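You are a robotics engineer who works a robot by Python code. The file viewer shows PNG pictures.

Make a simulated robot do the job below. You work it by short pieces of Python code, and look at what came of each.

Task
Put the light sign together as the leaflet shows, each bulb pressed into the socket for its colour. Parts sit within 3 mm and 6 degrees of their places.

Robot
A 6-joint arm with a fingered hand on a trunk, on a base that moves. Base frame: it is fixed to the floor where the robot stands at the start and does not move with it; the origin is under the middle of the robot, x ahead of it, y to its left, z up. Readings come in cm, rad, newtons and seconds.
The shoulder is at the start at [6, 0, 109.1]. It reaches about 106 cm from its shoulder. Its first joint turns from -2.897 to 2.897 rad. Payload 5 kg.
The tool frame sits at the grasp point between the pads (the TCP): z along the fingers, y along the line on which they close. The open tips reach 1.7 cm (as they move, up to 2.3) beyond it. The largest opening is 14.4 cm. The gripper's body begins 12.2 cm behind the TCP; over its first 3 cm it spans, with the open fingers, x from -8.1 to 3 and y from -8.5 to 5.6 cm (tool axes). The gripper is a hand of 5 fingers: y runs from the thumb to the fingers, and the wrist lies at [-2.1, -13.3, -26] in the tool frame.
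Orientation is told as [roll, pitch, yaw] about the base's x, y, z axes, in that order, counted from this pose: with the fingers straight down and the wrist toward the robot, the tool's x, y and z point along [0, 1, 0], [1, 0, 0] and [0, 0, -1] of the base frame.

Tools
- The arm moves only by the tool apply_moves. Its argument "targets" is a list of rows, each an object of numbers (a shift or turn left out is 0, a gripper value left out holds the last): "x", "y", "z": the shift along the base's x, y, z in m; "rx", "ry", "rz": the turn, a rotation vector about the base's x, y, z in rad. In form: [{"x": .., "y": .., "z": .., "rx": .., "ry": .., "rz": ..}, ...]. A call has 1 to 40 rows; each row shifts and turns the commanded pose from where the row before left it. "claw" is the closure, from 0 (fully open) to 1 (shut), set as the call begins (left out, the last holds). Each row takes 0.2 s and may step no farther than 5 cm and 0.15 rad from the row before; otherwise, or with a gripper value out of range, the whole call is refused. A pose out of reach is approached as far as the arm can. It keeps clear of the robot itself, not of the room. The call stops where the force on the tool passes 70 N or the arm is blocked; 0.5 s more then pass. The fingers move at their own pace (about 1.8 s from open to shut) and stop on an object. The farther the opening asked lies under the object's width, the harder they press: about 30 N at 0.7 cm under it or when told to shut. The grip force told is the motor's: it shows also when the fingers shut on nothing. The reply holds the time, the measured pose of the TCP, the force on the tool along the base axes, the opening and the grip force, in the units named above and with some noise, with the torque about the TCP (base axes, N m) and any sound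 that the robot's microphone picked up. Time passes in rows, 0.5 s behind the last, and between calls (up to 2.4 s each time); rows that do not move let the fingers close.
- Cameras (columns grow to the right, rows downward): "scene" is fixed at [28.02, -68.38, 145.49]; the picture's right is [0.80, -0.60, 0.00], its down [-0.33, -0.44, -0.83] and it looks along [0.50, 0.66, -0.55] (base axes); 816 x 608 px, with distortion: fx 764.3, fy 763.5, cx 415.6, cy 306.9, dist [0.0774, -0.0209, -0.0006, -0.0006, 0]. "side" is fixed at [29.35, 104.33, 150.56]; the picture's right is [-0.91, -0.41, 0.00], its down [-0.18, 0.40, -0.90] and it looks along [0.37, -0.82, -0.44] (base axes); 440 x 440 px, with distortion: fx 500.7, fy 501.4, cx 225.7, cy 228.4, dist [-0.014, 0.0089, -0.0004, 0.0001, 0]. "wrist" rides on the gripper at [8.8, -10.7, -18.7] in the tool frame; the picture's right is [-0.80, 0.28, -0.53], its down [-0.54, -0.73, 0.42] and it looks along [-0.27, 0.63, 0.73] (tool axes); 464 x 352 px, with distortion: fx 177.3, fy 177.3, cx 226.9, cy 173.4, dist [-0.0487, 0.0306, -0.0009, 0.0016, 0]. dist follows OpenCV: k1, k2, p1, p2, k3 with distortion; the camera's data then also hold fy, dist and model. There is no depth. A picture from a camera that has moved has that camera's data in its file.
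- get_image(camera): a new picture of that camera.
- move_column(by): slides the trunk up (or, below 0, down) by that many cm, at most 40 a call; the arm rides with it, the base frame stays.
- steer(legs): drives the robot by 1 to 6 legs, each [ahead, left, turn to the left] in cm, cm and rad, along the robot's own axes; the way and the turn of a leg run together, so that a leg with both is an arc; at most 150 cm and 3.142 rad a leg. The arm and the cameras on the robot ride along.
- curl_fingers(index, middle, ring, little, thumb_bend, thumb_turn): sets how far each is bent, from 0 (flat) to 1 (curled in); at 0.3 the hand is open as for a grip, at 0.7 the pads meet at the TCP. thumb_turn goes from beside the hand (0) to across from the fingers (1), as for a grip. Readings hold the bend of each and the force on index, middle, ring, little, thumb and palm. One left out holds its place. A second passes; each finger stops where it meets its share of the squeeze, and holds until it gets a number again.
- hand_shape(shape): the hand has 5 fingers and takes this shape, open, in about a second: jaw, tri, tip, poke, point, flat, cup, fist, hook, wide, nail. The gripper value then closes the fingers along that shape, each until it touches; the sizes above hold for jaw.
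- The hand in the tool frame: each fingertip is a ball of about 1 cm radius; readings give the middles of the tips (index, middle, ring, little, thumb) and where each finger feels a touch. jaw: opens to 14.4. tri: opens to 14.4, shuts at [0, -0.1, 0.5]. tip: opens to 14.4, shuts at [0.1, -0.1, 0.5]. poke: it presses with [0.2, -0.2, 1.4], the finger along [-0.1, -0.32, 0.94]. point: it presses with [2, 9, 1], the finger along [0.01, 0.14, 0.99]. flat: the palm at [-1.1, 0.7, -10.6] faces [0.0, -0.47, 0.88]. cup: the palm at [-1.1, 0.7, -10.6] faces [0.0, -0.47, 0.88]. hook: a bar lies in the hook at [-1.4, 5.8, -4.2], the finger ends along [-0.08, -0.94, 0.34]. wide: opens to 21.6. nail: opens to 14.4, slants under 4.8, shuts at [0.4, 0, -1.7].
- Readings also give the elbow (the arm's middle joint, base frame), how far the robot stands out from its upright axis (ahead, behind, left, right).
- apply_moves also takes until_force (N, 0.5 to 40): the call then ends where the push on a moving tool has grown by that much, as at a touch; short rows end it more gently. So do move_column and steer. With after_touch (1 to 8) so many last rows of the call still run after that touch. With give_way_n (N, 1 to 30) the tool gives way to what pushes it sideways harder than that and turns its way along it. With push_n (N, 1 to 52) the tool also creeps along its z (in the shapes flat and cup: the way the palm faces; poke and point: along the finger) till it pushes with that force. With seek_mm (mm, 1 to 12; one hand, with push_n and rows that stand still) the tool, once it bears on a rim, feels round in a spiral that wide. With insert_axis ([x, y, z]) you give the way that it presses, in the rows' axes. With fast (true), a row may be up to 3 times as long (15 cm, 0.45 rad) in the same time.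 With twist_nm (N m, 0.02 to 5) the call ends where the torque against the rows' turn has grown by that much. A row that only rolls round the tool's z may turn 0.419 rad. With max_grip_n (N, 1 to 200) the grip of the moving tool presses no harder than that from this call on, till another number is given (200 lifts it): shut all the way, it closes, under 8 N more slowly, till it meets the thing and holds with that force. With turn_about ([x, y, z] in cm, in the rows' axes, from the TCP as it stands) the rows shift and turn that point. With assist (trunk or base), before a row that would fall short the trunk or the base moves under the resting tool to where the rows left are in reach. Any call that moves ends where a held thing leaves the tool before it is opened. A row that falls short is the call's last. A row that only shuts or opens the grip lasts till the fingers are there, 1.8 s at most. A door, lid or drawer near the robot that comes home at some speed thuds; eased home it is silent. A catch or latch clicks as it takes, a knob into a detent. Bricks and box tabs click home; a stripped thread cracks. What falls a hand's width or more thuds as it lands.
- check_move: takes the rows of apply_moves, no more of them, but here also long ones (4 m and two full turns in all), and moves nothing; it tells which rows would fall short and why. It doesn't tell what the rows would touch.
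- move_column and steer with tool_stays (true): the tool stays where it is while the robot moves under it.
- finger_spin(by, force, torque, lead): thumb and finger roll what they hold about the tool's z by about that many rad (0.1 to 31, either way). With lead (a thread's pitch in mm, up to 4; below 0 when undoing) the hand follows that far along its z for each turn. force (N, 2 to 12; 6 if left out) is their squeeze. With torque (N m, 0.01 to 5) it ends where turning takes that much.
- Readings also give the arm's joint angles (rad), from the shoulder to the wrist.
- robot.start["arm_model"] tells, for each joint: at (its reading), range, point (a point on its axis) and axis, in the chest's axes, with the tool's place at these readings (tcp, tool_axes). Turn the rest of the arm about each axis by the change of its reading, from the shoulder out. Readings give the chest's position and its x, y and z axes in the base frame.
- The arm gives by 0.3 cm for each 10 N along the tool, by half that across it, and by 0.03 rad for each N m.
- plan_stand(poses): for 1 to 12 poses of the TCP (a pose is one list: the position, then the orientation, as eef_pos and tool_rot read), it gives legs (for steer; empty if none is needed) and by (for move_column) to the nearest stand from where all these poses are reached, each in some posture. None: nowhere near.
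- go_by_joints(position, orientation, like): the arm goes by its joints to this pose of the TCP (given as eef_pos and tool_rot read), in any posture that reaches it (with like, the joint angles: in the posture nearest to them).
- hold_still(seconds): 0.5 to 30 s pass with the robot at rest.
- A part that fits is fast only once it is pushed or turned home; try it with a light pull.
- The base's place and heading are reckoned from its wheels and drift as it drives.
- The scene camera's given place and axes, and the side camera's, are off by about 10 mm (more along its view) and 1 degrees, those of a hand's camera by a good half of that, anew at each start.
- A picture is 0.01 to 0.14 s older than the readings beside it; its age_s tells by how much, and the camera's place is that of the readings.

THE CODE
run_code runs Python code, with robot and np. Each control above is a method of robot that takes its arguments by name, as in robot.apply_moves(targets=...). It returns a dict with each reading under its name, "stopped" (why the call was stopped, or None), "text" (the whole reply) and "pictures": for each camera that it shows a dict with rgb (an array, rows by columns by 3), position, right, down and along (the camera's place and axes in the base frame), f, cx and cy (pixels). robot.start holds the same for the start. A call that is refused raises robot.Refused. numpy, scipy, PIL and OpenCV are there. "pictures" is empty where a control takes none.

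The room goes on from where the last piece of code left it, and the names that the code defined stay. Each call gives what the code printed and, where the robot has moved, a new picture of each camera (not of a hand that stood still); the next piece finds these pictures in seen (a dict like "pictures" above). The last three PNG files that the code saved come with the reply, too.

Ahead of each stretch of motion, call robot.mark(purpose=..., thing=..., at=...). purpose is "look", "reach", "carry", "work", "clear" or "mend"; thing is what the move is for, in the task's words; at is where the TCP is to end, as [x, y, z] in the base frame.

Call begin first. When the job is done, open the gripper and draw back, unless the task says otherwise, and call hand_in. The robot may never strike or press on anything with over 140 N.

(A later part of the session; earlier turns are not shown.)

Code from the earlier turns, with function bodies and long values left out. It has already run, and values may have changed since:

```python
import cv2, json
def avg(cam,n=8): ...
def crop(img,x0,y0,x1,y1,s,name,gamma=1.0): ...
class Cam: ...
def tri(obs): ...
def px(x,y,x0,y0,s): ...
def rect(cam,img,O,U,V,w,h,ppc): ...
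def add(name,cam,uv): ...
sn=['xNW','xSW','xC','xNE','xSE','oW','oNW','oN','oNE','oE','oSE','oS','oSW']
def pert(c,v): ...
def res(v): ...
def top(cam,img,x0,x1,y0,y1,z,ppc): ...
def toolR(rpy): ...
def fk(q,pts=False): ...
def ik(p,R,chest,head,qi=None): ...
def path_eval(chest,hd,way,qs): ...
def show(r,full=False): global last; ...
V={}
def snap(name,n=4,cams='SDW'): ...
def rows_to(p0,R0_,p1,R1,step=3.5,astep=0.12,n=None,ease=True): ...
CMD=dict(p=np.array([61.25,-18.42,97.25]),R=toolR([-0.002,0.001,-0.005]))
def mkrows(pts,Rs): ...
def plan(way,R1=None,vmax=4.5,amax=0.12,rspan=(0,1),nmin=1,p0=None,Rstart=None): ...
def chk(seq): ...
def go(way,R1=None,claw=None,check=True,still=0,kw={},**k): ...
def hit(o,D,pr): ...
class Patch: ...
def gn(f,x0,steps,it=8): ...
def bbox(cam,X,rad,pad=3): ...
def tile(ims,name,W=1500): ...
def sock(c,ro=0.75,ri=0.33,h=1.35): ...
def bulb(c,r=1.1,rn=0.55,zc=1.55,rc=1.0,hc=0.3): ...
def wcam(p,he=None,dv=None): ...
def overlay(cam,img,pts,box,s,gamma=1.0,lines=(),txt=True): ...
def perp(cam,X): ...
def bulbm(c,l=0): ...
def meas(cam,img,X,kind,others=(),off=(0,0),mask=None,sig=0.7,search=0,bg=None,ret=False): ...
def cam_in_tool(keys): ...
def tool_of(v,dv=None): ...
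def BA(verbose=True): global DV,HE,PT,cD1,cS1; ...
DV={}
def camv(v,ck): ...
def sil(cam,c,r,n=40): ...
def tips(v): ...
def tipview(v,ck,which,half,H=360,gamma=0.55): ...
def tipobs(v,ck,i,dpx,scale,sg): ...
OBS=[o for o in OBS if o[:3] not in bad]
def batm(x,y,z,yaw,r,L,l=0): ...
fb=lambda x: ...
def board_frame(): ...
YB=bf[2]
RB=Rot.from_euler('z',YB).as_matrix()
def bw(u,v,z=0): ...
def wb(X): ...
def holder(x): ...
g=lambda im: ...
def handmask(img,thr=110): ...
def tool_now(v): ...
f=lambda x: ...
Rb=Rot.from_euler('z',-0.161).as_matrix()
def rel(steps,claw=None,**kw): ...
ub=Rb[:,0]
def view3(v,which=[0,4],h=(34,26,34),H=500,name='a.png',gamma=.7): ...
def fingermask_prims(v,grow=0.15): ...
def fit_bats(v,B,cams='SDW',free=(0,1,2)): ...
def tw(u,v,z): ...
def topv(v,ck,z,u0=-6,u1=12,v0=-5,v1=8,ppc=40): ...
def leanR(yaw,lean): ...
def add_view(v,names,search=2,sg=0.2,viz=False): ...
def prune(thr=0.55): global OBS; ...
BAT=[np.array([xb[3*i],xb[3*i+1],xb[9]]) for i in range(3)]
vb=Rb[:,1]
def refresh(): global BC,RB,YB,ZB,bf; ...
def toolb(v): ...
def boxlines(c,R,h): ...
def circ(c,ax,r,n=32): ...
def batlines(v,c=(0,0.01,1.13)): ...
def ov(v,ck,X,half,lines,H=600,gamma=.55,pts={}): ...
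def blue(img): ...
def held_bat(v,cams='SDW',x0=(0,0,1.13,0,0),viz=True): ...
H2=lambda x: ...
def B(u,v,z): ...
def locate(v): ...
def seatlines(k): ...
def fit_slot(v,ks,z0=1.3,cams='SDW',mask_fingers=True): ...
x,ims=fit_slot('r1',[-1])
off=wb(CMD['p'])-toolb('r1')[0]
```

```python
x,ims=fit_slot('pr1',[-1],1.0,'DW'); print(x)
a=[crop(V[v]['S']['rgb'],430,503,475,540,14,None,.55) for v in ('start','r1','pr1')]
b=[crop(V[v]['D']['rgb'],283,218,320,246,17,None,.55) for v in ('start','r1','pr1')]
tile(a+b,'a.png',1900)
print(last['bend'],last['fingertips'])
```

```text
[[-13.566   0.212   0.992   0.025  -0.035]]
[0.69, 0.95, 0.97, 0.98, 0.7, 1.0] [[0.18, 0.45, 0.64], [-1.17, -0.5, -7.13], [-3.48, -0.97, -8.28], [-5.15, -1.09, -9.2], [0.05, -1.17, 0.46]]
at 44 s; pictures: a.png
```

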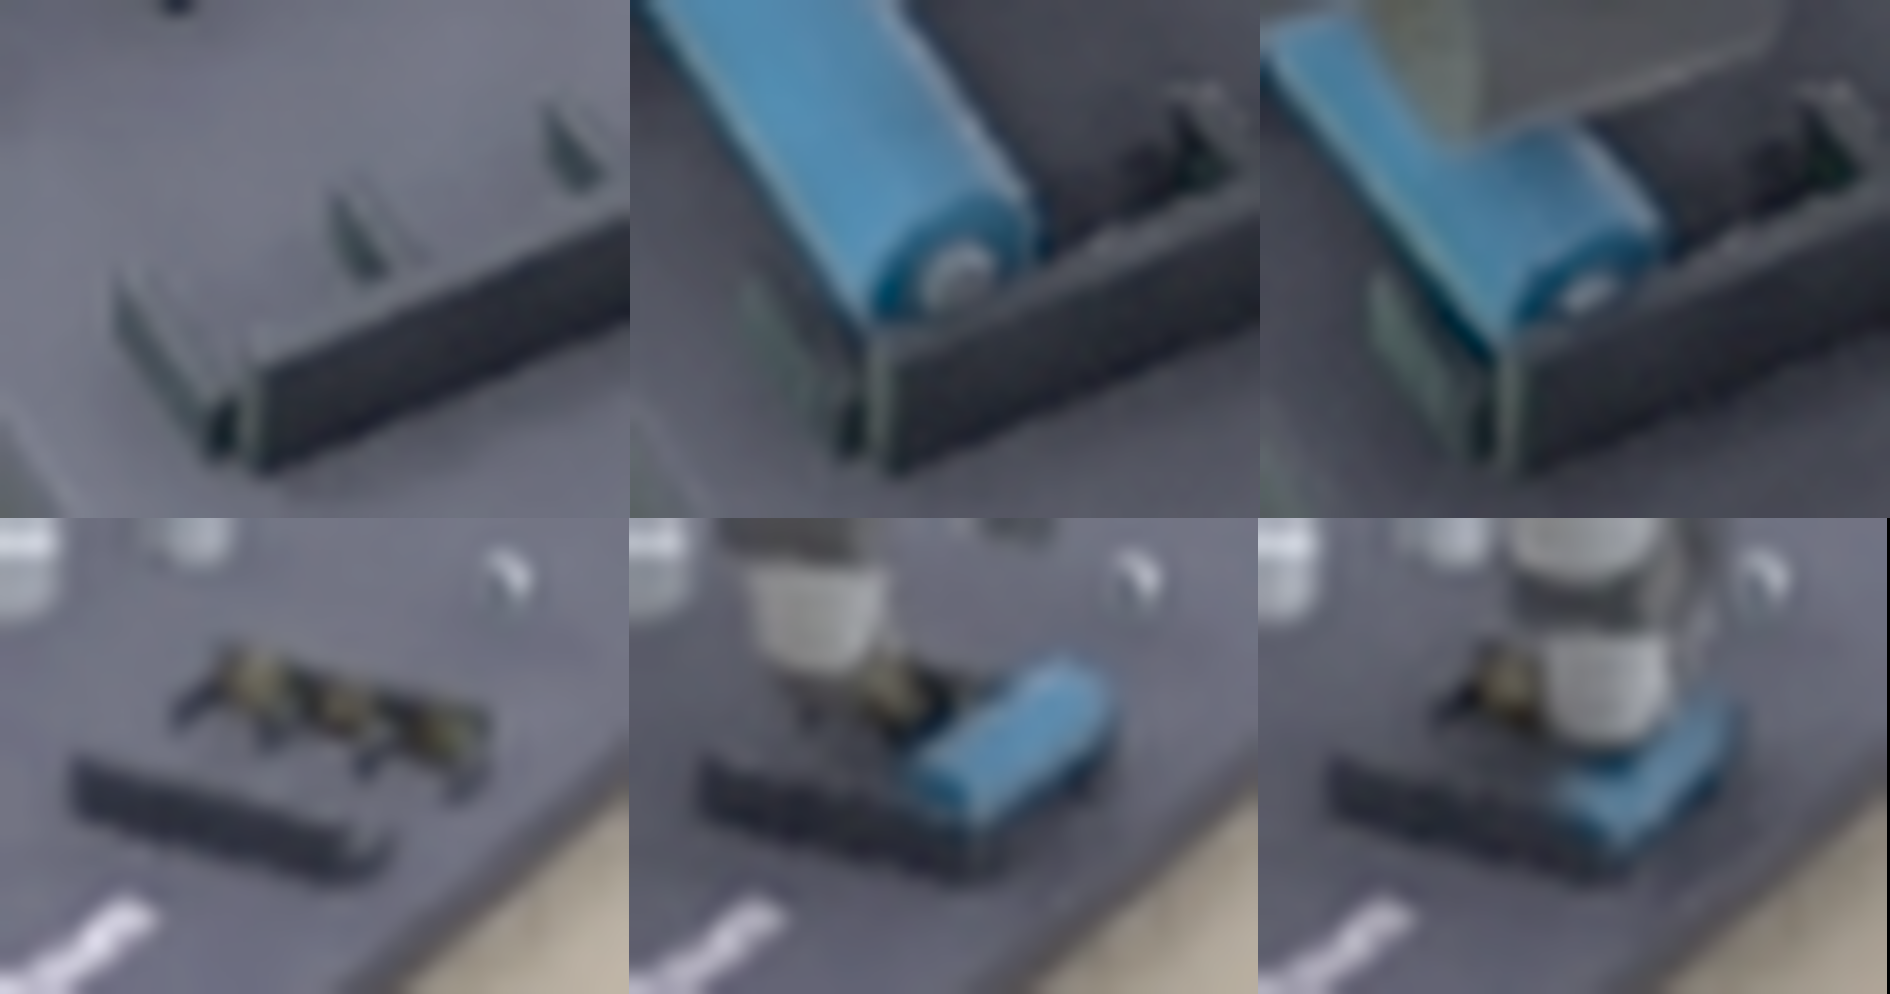

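```python
rel([[0,0,-0.12]]*4+[[0,0,0]]*2,until_force=9)
snap('pr2',6); add_view('pr2',[n for n in sn if n!='xNW'],sg=0.12,search=1); print(locate('pr2'),toolb('pr2'))
x,ims=fit_slot('pr2',[-1],1.0,'DW'); print(x)
a=[crop(V[v]['S']['rgb'],430,503,475,540,12,None,.55) for v in ('pr1','pr2')]
b=[crop(V[v]['W']['rgb'],200,185,245,245,7.4,None,.55) for v in ('pr1','pr2')]
tile(a+b,'a.png',1900)
```

```text
t:45.5 | eef_pos:[63.07, -27.12, 87.05] | tool_rot:[0.009, 0.005, -1.729] | wrist_force:[1.6, 4.8, 14.2] | wrist_torque:[0.23, -0.04, -0.03] | grip_width:0.05 | finger_force:10.3 | stop: None
   idx [0.17, 0.67, 0.63] th [0.03, -1.04, 0.39] ff [0.1, 0.1, 0.0, 0.1, 21.0, 0.0] mean force: [1.99, 3.92, 14.36] touch: [-, -, -, -, [-0.03, -1.03, 1.27]] joints allow a turn about the tool's z of: [2.793, -0.698]
0.04881649541431198 (array([-13.567,   0.124,   3.054]), array([ 0.009,  0.005, -1.559]))
[[-13.573   0.159   0.905   0.081  -0.066]]
at 46 s; pictures: scene, wrist, side, a.png
```

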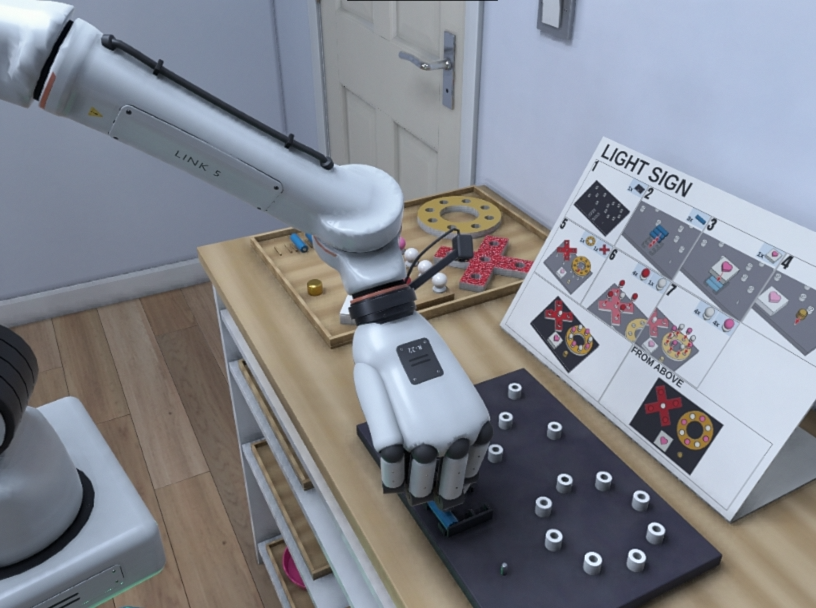

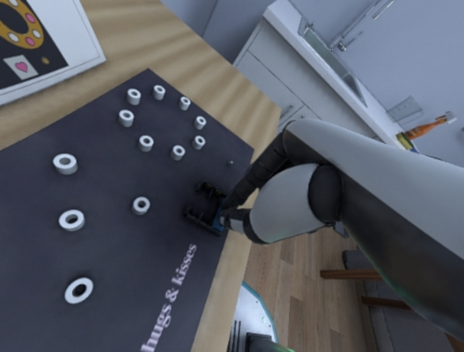

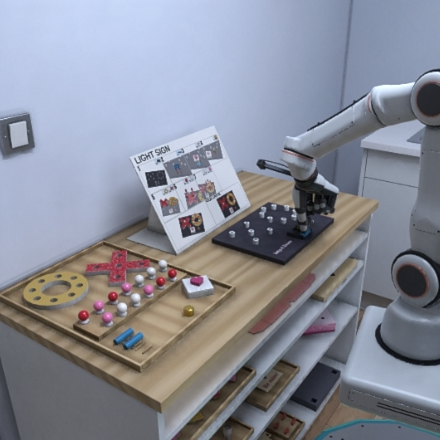

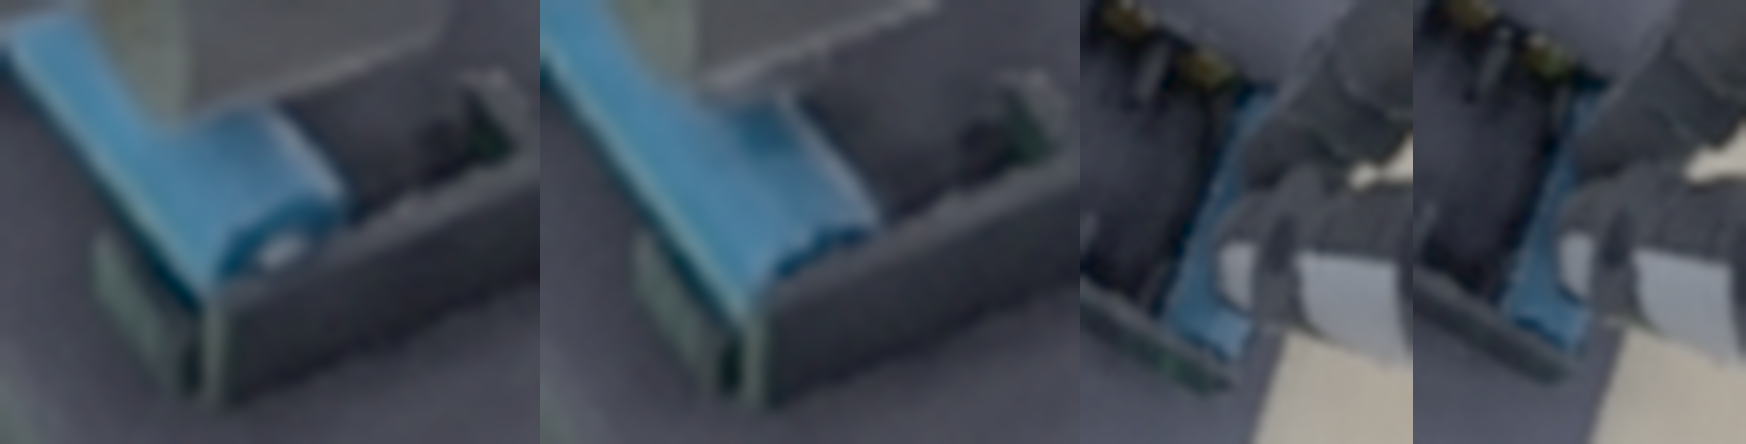

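```python
robot.mark(purpose='reach',thing='second battery',at=[82.35,34.7,86.0])
p0=CMD['p'].copy()
go([p0+[0.1,0.2,2.0],p0+[2.5,8,3.6],[74,5,90.3],[81.3,30,88.8],[82.35,34.75,86.3]],toolR([0,0,-0.155-np.pi/2]),claw=1-4.9/14.4,vmax=4.3)
snap('h4',6)
add_view('h4',['b0','b1','b2','b3','f0','f1','f2','f3'],search=1); print(locate('h4'),tool_now('h4')[::2])
def fit_bats2(views,B0,yaw=-.158,zfree=False):
    n=len(B0); ps=[]
    f=lambda x:[(i,('cyl',np.array([x[3*i],x[3*i+1],x[-1]])+2.4*np.array([-np.sin(x[3*i+2]),np.cos(x[3*i+2]),0]),np.array([x[3*i],x[3*i+1],x[-1]])-2.4*np.array([-np.sin(x[3*i+2]),np.cos(x[3*i+2]),0]),0.725)) for i in range(n)]
    x0=np.r_[np.array([[b[0],b[1],yaw] for b in B0]).ravel(),B0[0][2]]
    for v,ck in views:
        cam=camv(v,ck); p=Patch(cam,V[v][ck]['rgb'],bbox(cam,[b+[0,s,0] for b in B0 for s in (-2.4,2.4)],1.2),ss=3,sig=.8)
        p.m&=p.near(f(x0),3)&~p.near(fingermask_prims(v),0)
        a=p.I; p.bl=np.clip(((a[...,2]-a[...,0])/(a[...,2]+a[...,0]+10)+0.12)/0.5,0,1); ps.append(p)
    def rs(x): return np.concatenate([((p.down(p.cast(f(x))[0]>=0)-p.bl)[p.m])*6 for p in ps]+[[(x[-1]-x0[-1])/(0.5 if zfree else 0.002)]])
    x,e,sd=gn(rs,x0,[.04,.04,.02]*n+[.04 if zfree else .002])
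    ims=[cv2.resize(np.hstack([p.I.astype(np.uint8),(np.stack([p.down(p.cast(f(x))[0]>=0),p.bl,p.m*.4],-1)*220).astype(np.uint8)]),None,fx=240/p.h,fy=240/p.h) for p in ps]
    return x[:-1].reshape(n,3),x[-1],ims
x,z,ims=fit_bats2([('h4','W'),('r1','S'),('r1','D')],BAT[1:],zfree=True); print(x,z)
for vs in ([('h4','W')],[('r1','S')],[('r1','D')]): print(vs,fit_bats2(vs,[np.r_[b[:2],z] for b in x])[0].ravel())
print('t3',fit_bats2([('t3','W')],[np.r_[b[:2],z] for b in BAT])[0].ravel(),tool_now('t3')[0])
xs,im2=fit_slot('h4',[-1],0.8,'S',False); print(xs)
tile(ims+im2,'a.png',1900)
```

```text
t:50.0 | eef_pos:[82.42, 34.61, 86.16] | tool_rot:[-0.002, -0.001, -1.725] | wrist_force:[0.0, -0.8, 0.2] | wrist_torque:[0.0, -0.02, -0.01] | grip_width:5.0 | finger_force:0.1 | stop: None
   idx [0.07, 3.5, 0.5] th [0.01, -3.56, 0.39] ff [0.0, 0.0, 0.0, 0.0, 0.0, 0.0] joints allow a turn about the tool's z of: [0.349, -1.92]
0.3322949145508314 (array([82.418, 34.701, 86.219]), array([-0.007,  0.002, -1.725]))
[[82.326 34.98  -0.161]
 [85.031 34.453 -0.168]] 83.52897165155697
[('h4', 'W')] [82.343 34.97  -0.146 85.047 34.416 -0.159]
[('r1', 'S')] [82.379 35.171 -0.179 85.103 34.712 -0.188]
[('r1', 'D')] [82.242 34.982 -0.151 84.938 34.563 -0.144]
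t3 [79.455 35.178 -0.168 82.317 34.931 -0.158 85.06  34.467 -0.159] [79.719 35.077 84.411]
[[-13.687  -0.138   0.902  -0.066   0.048]]
at 50 s; pictures: scene, wrist, side, a.png
```

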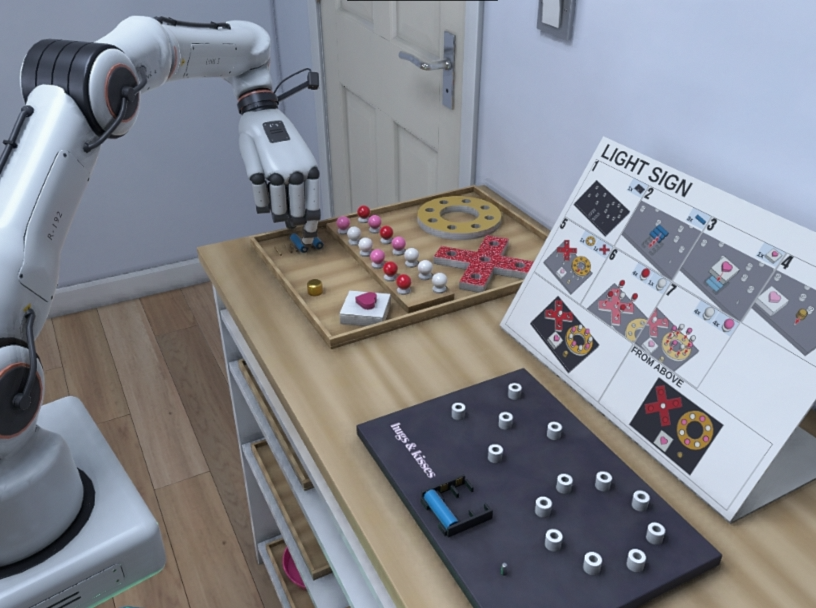

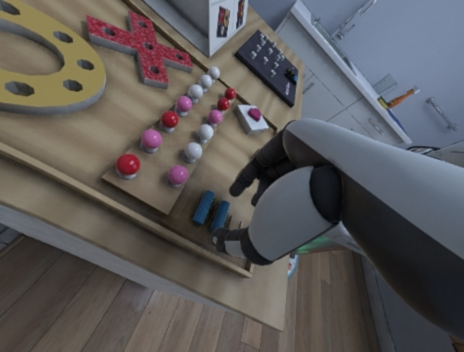

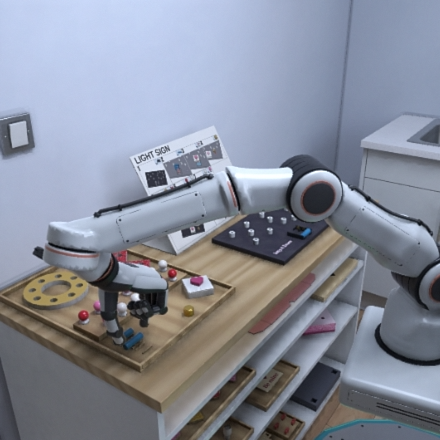

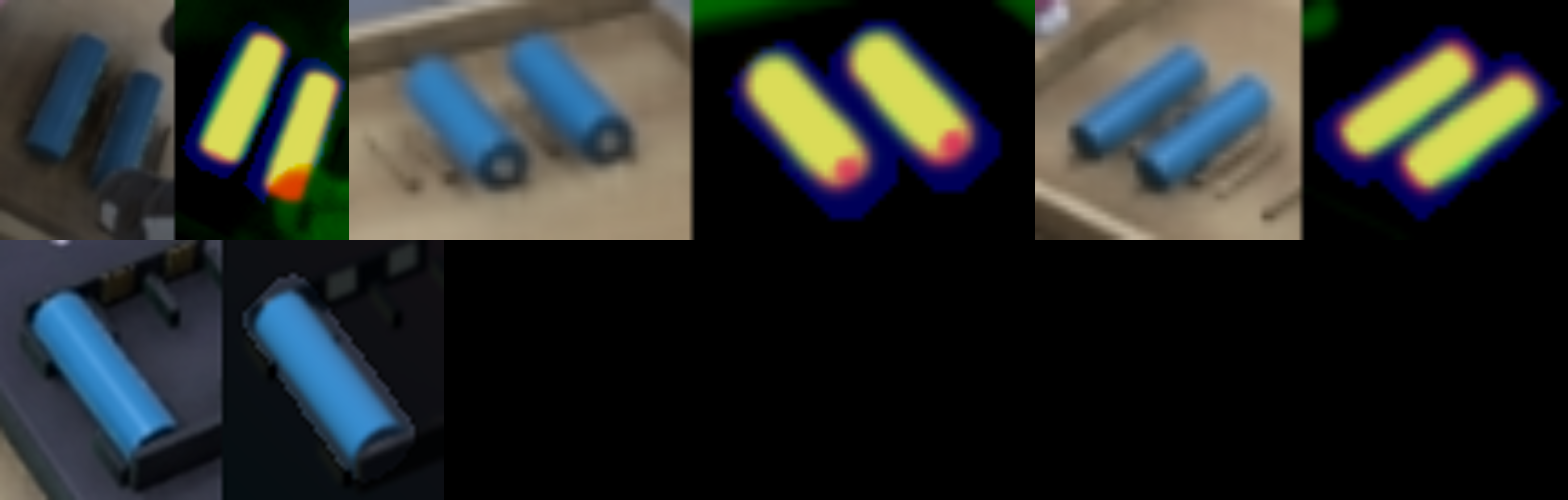

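```python
def pick_bat(du,dv,dz,name):
    robot.mark(purpose='reach',thing=name,at=list(CMD['p']+du*ub+[0,0,-dz]))
    a=dz-0.8
    rel([0.6*(du*ub+(dv+0.18)*vb)+[0,0,-a*.5],0.4*(du*ub+(dv+0.18)*vb)+[0,0,-a*.5]]+[-0.045*vb+[0,0,-0.2]]*4+[[0,0,-0.1]],until_force=2.5)
    zt=last['eef_pos'][2]
    if zt>84.65: print('stopped high'); return False
    rel([[0,0,0]]*2,claw=1.0,max_grip_n=5)
    if last['grip_width']<3.8: print('no grip'); return False
    robot.mark(purpose='carry',thing=name,at=list(bw(-11.77,0,2.6)))
    rel([[0,0,0.4],[0,0,0.8],[0,0,1.0]])
    return last['grip_width']>3.8
ok=pick_bat(-0.1,-0.02,1.75,'second battery')
if ok:
    tgt=bw(-11.77+0.1,-0.1,3.7)
    go([CMD['p']+[-0.8,-4,2.2],[74,3,90],list(tgt+[0.8,3,1.0]),tgt],toolR([0,0,YB-np.pi/2]),vmax=4.0)
    snap('p4',6); add_view('p4',[n for n in sn if n!='xNW'],sg=0.12,search=1); print(locate('p4'),toolb('p4'),wb(last['eef_pos']))
    for cams in ('W','SDW'): print(cams,*held_bat('p4',cams))
```

```text
t:51.7 | eef_pos:[82.12, 34.64, 84.29] | tool_rot:[-0.006, 0.002, -1.725] | wrist_force:[-0.1, -0.5, 0.2] | wrist_torque:[0.04, 0.01, -0.01] | grip_width:5.0 | finger_force:0.2 | stop: None
   idx [0.07, 3.5, 0.5] th [0.01, -3.56, 0.39] ff [0.0, 0.0, 0.0, 0.0, 0.1, 0.0] joints allow a turn about the tool's z of: [0.524, -1.92]
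t:53.0 | eef_pos:[82.16, 34.65, 84.27] | tool_rot:[-0.006, 0.002, -1.725] | wrist_force:[0.7, -0.6, 0.0] | wrist_torque:[-0.03, 0.03, -0.01] | grip_width:4.59 | finger_force:5.4 | stop: None
   idx [-0.01, 3.31, 0.44] th [0.0, -3.34, 0.46] ff [4.0, 0.1, 0.0, 0.0, 3.9, 0.0] mean force: [0.03, 0.31, 0.05] touch: [[-0.03, 2.51, 0.47], -, -, -, [-0.01, -2.47, 0.37]] joints allow a turn about the tool's z of: [0.524, -1.92]
t:54.1 | eef_pos:[82.24, 34.53, 86.59] | tool_rot:[-0.004, 0.002, -1.725] | wrist_force:[0.2, 0.5, -0.5] | wrist_torque:[0.02, 0.0, -0.02] | grip_width:4.58 | finger_force:4.9 | stop: None
   idx [-0.01, 3.31, 0.44] th [0.0, -3.34, 0.46] ff [3.9, 0.0, 0.1, 0.0, 3.9, 0.1] touch: [[0.03, 2.5, 0.48], -, -, -, [0.03, -2.34, 0.38]] joints allow a turn about the tool's z of: [0.349, -1.92]
t:58.7 | eef_pos:[65.05, -27.63, 87.62] | tool_rot:[-0.005, -0.005, -1.736] | wrist_force:[0.4, 0.5, -0.8] | wrist_torque:[-0.02, 0.0, 0.03] | grip_width:4.58 | finger_force:5.1 | stop: None
   idx [-0.01, 3.31, 0.44] th [0.0, -3.34, 0.46] ff [3.9, 0.1, 0.1, 0.0, 3.9, 0.0] touch: [[-0.04, 2.46, 0.47], -, -, -, [0.04, -2.4, 0.42]] joints allow a turn about the tool's z of: [2.793, -0.698]
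0.03729685214928015 (array([-11.629,  -0.018,   3.65 ]), array([-0.005, -0.002, -1.567])) [-11.638  -0.094   3.681]
W [ 0.35   0.026  0.113 -0.066  0.196] [-11.279  -0.043   3.535]
SDW [ 0.023  0.035  0.838 -0.048  0.117] [-11.61   -0.055   2.812]
at 59 s; pictures: scene, wrist, side, a.png
```

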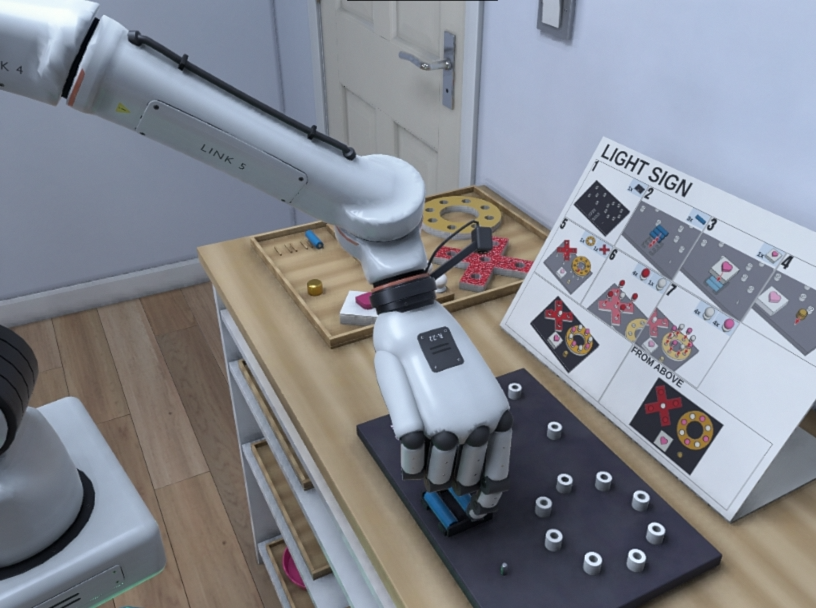

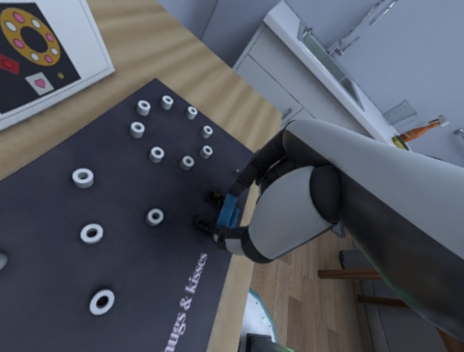

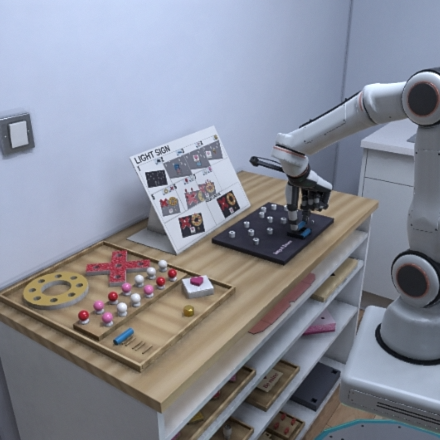

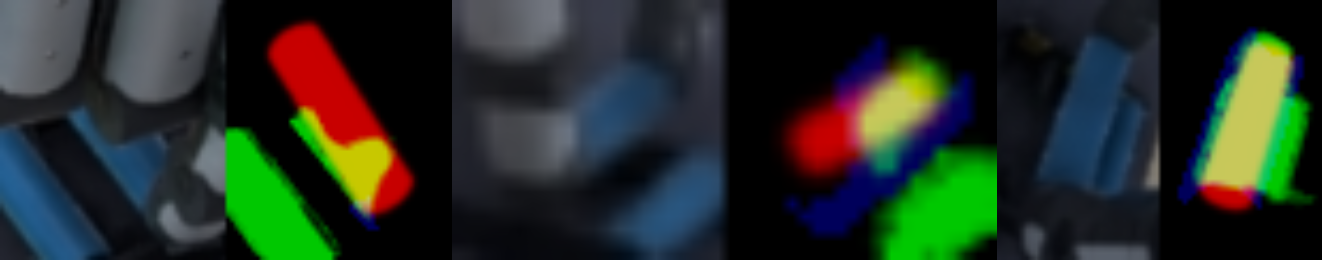

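```python
def cyl_sil(cam,a,b,r):
    ax=(b-a)/np.linalg.norm(b-a); n=np.cross(ax,(a+b)/2-cam.pos); n/=np.linalg.norm(n)
    return [np.array([a+s*r*n,b+s*r*n]) for s in (-1,1)]
def heldlines(v,ck,c):
    p,R=tool_of(v,DV.get(v)); c=p+R@np.array(c); return cyl_sil(camv(v,ck),c-2.45*R[:,1],c+2.35*R[:,1],.725)
c=(0,0.03,0.97)
tile([ov('p4',ck,bw(-11.7,0,2.3),h,heldlines('p4',ck,c),H=500) for ck,h in (('S',30),('W',26),('D',14))],'a.png')
```

```text
at 59 s; pictures: a.png
```

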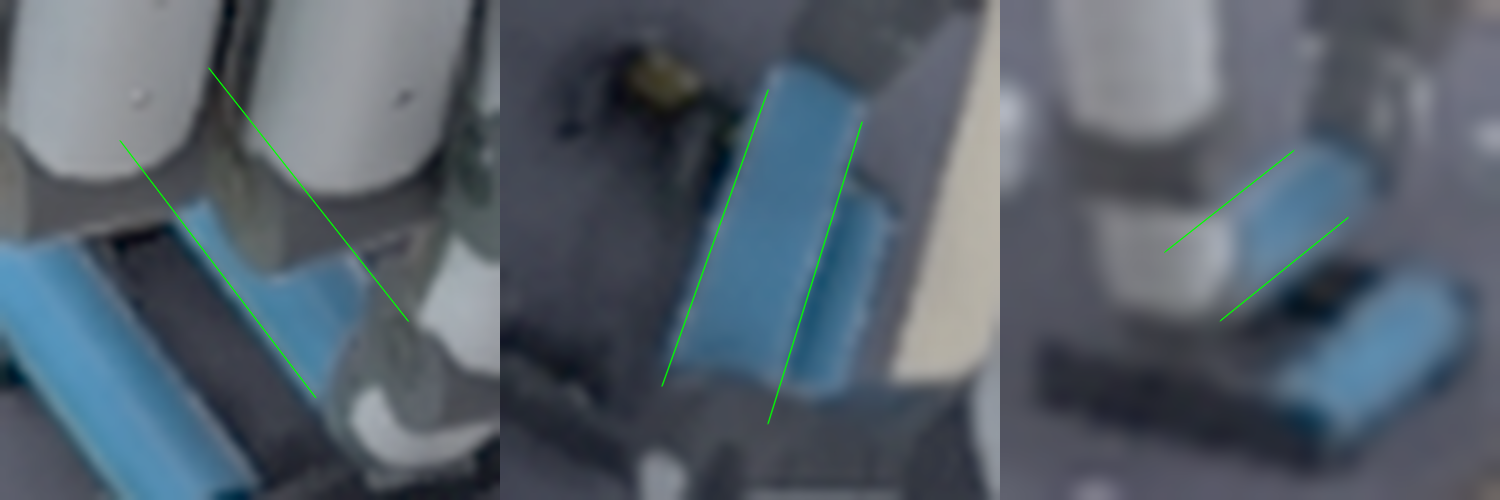

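```python
def lower_bat(du,dv,z,name):
    robot.mark(purpose='carry',thing=name,at=list(CMD['p']+B(du,dv,2.5-z)))
    n=int(np.ceil((z-0.5-2.3)/0.15))
    rel([B(du*.7,dv*.7,-0.25),B(du*.3,dv*.3,-0.25)]+[[0,0,-0.15]]*n,until_force=2.5)
    return wb(last['eef_pos'])
def press_bat(name,du=0):
    robot.mark(purpose='work',thing=name+' (let go and press home)',at=list(CMD['p']+[0,0,0.5]))
    z=wb(CMD['p'])[2]; h=4.5-z
    rel([[0,0,0],[0,0,0],B(0,0,h*.3),B(du/2,0,h*.45),B(du/2,0,h*.25)],claw=1-5.2/14.4)
    rel([[0,0,0]]*2,claw=1.0,max_grip_n=10)
    rel([[0,0,-0.25]]*9,until_force=16)
w=lower_bat(-0.14,0.08,3.66,'second battery'); print(w)
if w[2]<2.7:
    press_bat('second battery')
    print(wb(last['eef_pos']))
snap('pr3',6)
tile([crop(V['pr3']['S']['rgb'],420,480,500,545,8,None,.55),crop(V['pr3']['W']['rgb'],190,175,260,245,7.4,None,.55)],'a.png')
```

```text
t:60.8 | eef_pos:[64.9, -27.55, 86.69] | tool_rot:[-0.005, -0.004, -1.736] | wrist_force:[-0.3, 0.9, 1.4] | wrist_torque:[0.0, -0.01, 0.02] | grip_width:4.57 | finger_force:5.0 | stop: stopped in row 8: the force on the tool changed by as much as was asked; the commanded pose now lies on the row's line, as far along as the tool got
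   idx [-0.01, 3.31, 0.44] th [0.0, -3.34, 0.46] ff [3.6, 0.0, 0.0, 0.1, 5.0, 0.0] touch: [[-0.04, 2.55, 0.51], -, -, -, [-0.03, -2.46, 0.65]] joints allow a turn about the tool's z of: [2.793, -0.698] stopped in row 8: the force on the tool changed by as much as was asked; the commanded pose now lies on the row's line, as far along as the tool got
[-11.799  -0.041   2.751]
at 61 s; pictures: scene, wrist, side, a.png
```

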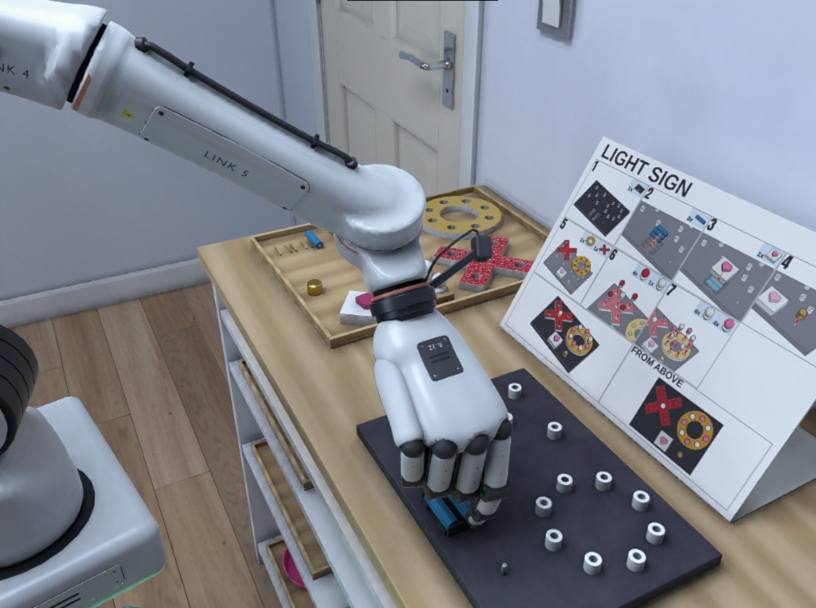

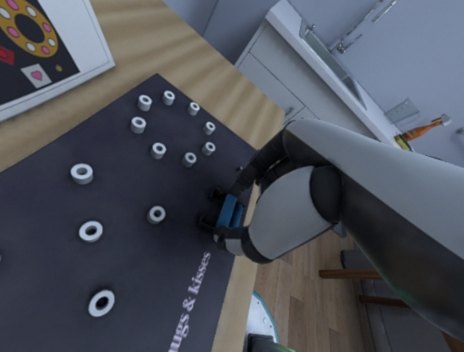

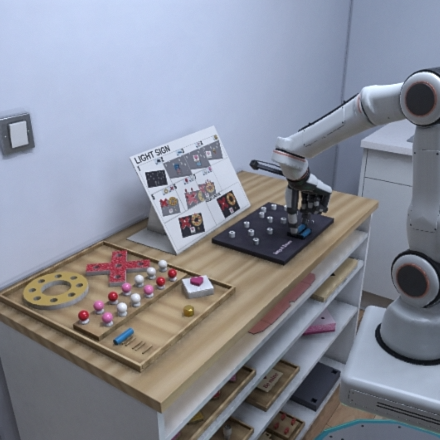

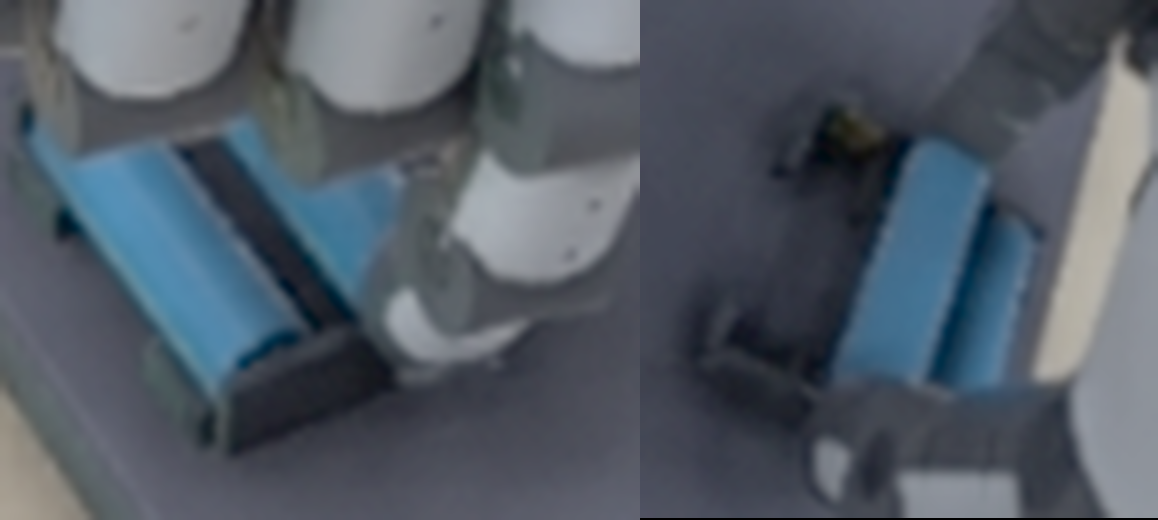

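```python
SV=[n for n in sn if n!='xNW']
def loc(v,names=SV):
    global OBS
    OBS=[o for o in OBS if o[0]!=v]
    add_view(v,names,sg=0.12,search=1); e=locate(v); return round(e,3),toolb(v)
print(loc('pr3'))
tile([ov('pr3',ck,bw(-11.7,0,1.6),h,heldlines('pr3',ck,(0,0.03,1.0)),H=500) for ck,h in (('S',30),('W',26),('D',14))],'a.png')
```

```text
(np.float64(0.037), (array([-11.673,  -0.017,   2.674]), array([-0.005, -0.001, -1.567])))
at 61 s; pictures: a.png
```

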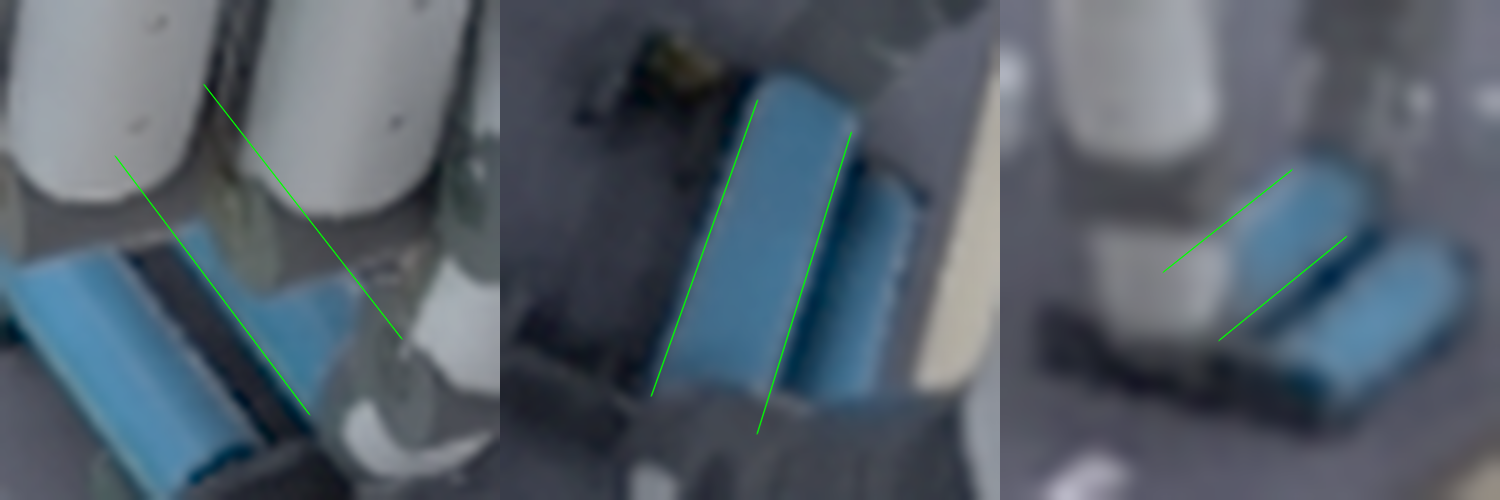

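```python
def release_bat(name,du=0):
    robot.mark(purpose='work',thing=name+' (let go and press home)',at=list(CMD['p']+[0,0,0.4]))
    z=wb(CMD['p'])[2]; h=4.6-z
    rel([[0,0,0],[0,0,0],B(0,0,h*.3),B(du/2,0,h*.45),B(du/2,0,h*.25)],claw=1-5.2/14.4)
release_bat('second battery',-0.08)
snap('r2',6); print(loc('r2'))
tile([ov('r2',ck,bw(-11.7,0,1.0),h,seatlines(0),H=500) for ck,h in (('S',36),('W',28),('D',16))],'a.png')
```

```text
t:62.9 | eef_pos:[64.88, -27.4, 88.45] | tool_rot:[-0.005, -0.004, -1.736] | wrist_force:[0.9, -0.1, -0.7] | wrist_torque:[-0.02, -0.01, 0.0] | grip_width:5.12 | finger_force:0.0 | stop: None
   idx [0.02, 3.62, 0.65] th [-0.13, -3.68, 0.35] ff [0.1, 0.0, 0.1, 0.1, 0.0, 0.1] joints allow a turn about the tool's z of: [2.793, -0.698]
(np.float64(0.034), (array([-11.697,  -0.042,   4.456]), array([-0.004, -0.003, -1.567])))
at 65 s; pictures: scene, wrist, side, a.png
```

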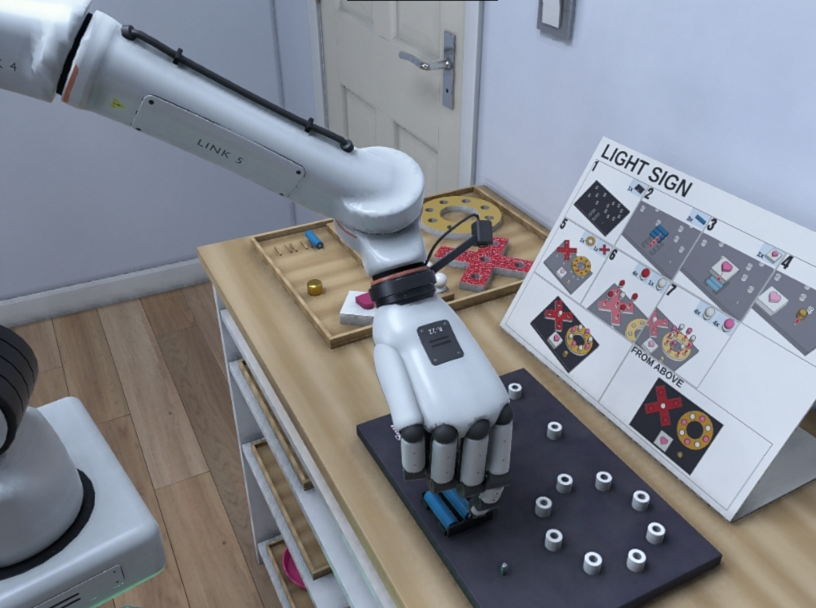

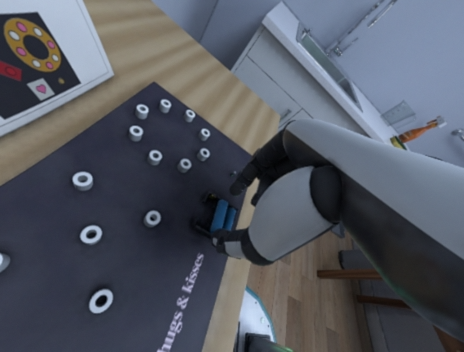

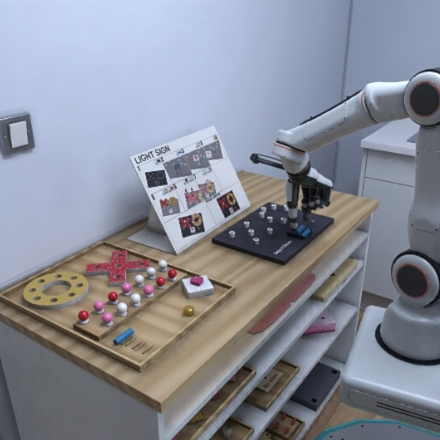

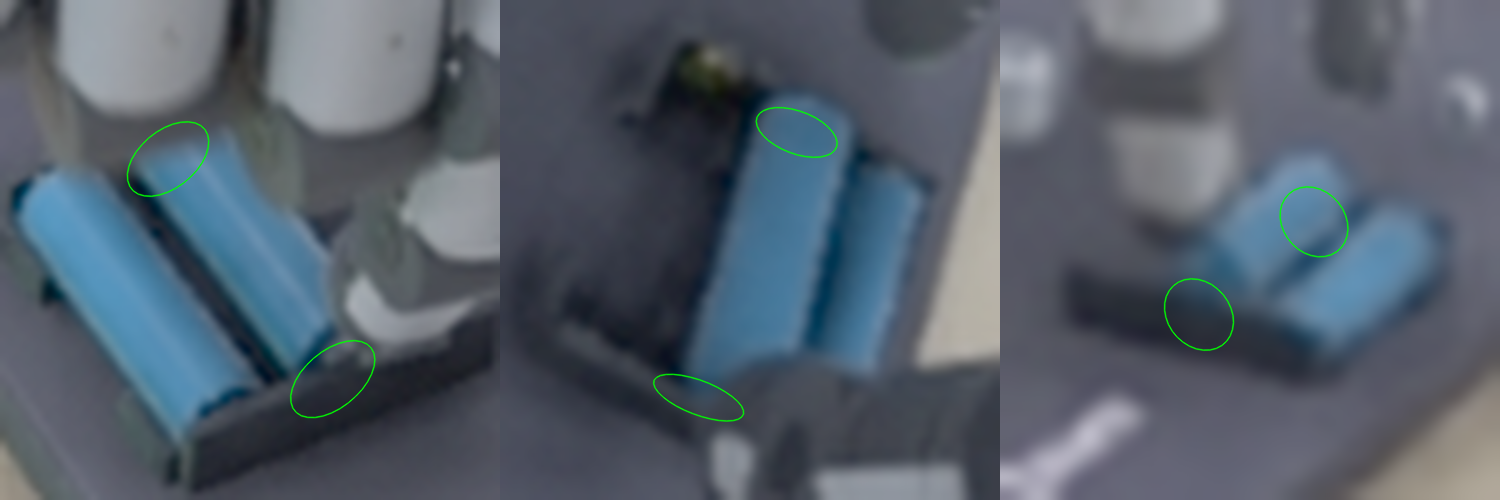

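```python
def press_bat():
    rel([B(0,-0.25,0),B(0,-0.25,0),B(0,-0.1,0),[0,0,0]],claw=1.0,max_grip_n=10)
    rel([[0,0,-0.2]]*10+[[0,0,0]]*2,until_force=17)
press_bat()
snap('pr4',6); print(loc('pr4'))
tile([ov('pr4',ck,bw(-11.7,0,1.0),h,seatlines(0),H=500) for ck,h in (('S',36),('W',28),('D',16))],'a.png')
```

```text
t:68.3 | eef_pos:[64.7, -28.31, 88.5] | tool_rot:[-0.005, -0.004, -1.736] | wrist_force:[-0.8, 0.7, -0.2] | wrist_torque:[-0.01, 0.02, -0.01] | grip_width:2.16 | finger_force:0.0 | stop: None
   idx [0.11, 2.18, 0.59] th [0.03, -2.19, 0.49] ff [0.1, 0.0, 0.0, 0.1, 0.0, 0.0] joints allow a turn about the tool's z of: [2.793, -0.698]
t:71.2 | eef_pos:[64.94, -28.21, 86.99] | tool_rot:[0.001, -0.003, -1.737] | wrist_force:[1.1, -1.2, 14.1] | wrist_torque:[0.16, -0.02, -0.02] | grip_width:0.0 | finger_force:10.1 | stop: None
   idx [0.12, 0.64, 0.59] th [-0.05, -0.91, 0.5] ff [0.0, 0.1, 0.1, 0.0, 19.9, 0.0] mean force: [0.95, -0.99, 13.95] touch: [-, -, -, -, [-0.09, -0.88, 1.41]] joints allow a turn about the tool's z of: [2.793, -0.698] heard: snap
(np.float64(0.037), (array([-11.583,  -0.701,   3.114]), array([ 0.001, -0.001, -1.566])))
at 73 s; pictures: scene, wrist, side, a.png
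```

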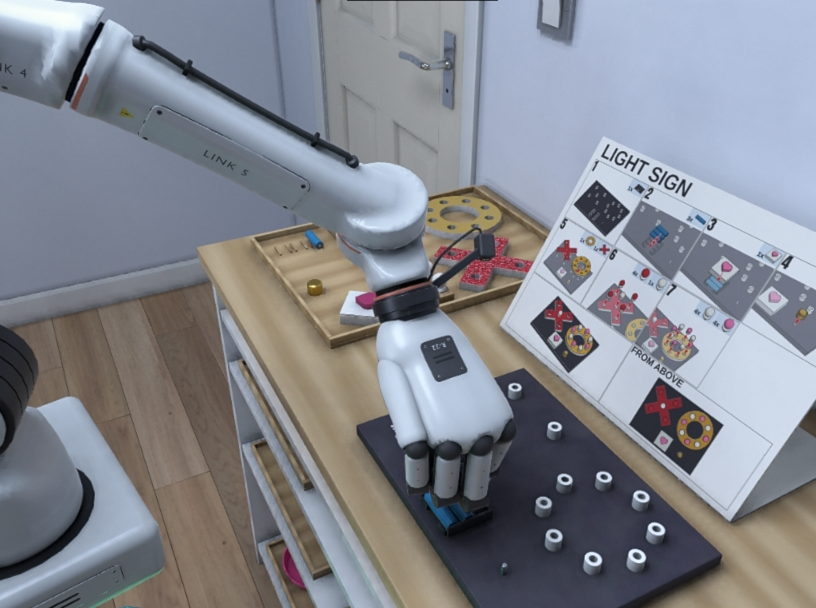

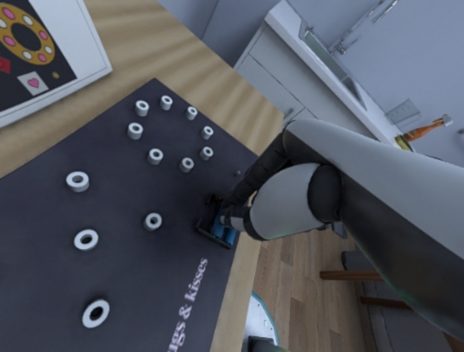

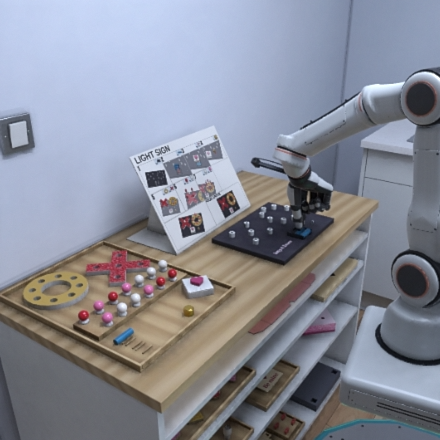

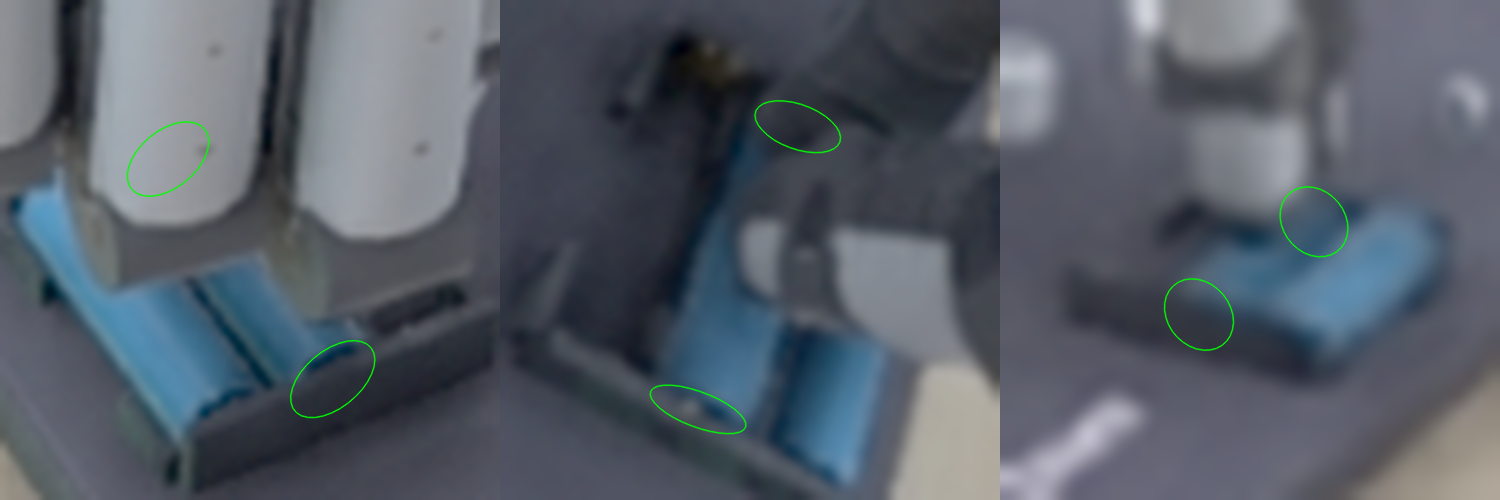

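```python
robot.mark(purpose='reach',thing='third battery',at=[85.0,34.2,86.2])
p0=CMD['p'].copy()
go([p0+[0.1,0.2,2.0],p0+[2.5,8,3.6],[75,5,90.3],[83.3,29.5,89],[84.95,34.25,86.3]],toolR([0,0,-0.158-np.pi/2]),claw=1-4.9/14.4,vmax=4.3)
snap('h5',6)
add_view('h5',['b0','b1','b2','b3','f0','f1','f2','f3'],search=1); print(locate('h5'),tool_now('h5')[::2])
x,z,ims=fit_bats2([('h5','W')],[np.array([85.05,34.43,83.53])]); print(x,(np.r_[x[0,:2],0]-tool_now('h5')[0])@Rb)
print('h4 was',(np.array([82.343,34.97,0])-tool_now('h4')[0])@Rb)
tile(ims+[ov('h5','S',bw(-12.7,0,1.0),40,seatlines(0)+seatlines(-1),H=400)],'a.png')
```

```text
t:77.6 | eef_pos:[85.03, 34.12, 86.35] | tool_rot:[-0.002, 0.005, -1.734] | wrist_force:[1.0, 0.2, 0.4] | wrist_torque:[0.03, 0.03, 0.02] | grip_width:4.91 | finger_force:0.1 | stop: None
   idx [0.07, 3.47, 0.58] th [-0.02, -3.65, 0.43] ff [0.1, 0.1, 0.0, 0.0, 0.1, 0.0] joints allow a turn about the tool's z of: [0.175, -1.92]
0.3922185375837737 (array([85.066, 34.136, 86.267]), array([-0.004,  0.002, -1.734]))
[[85.134 34.503 -0.153]] [  0.008   0.373 -86.267]
h4 was [ -0.117   0.254 -86.219]
at 78 s; pictures: scene, wrist, side, a.png
```

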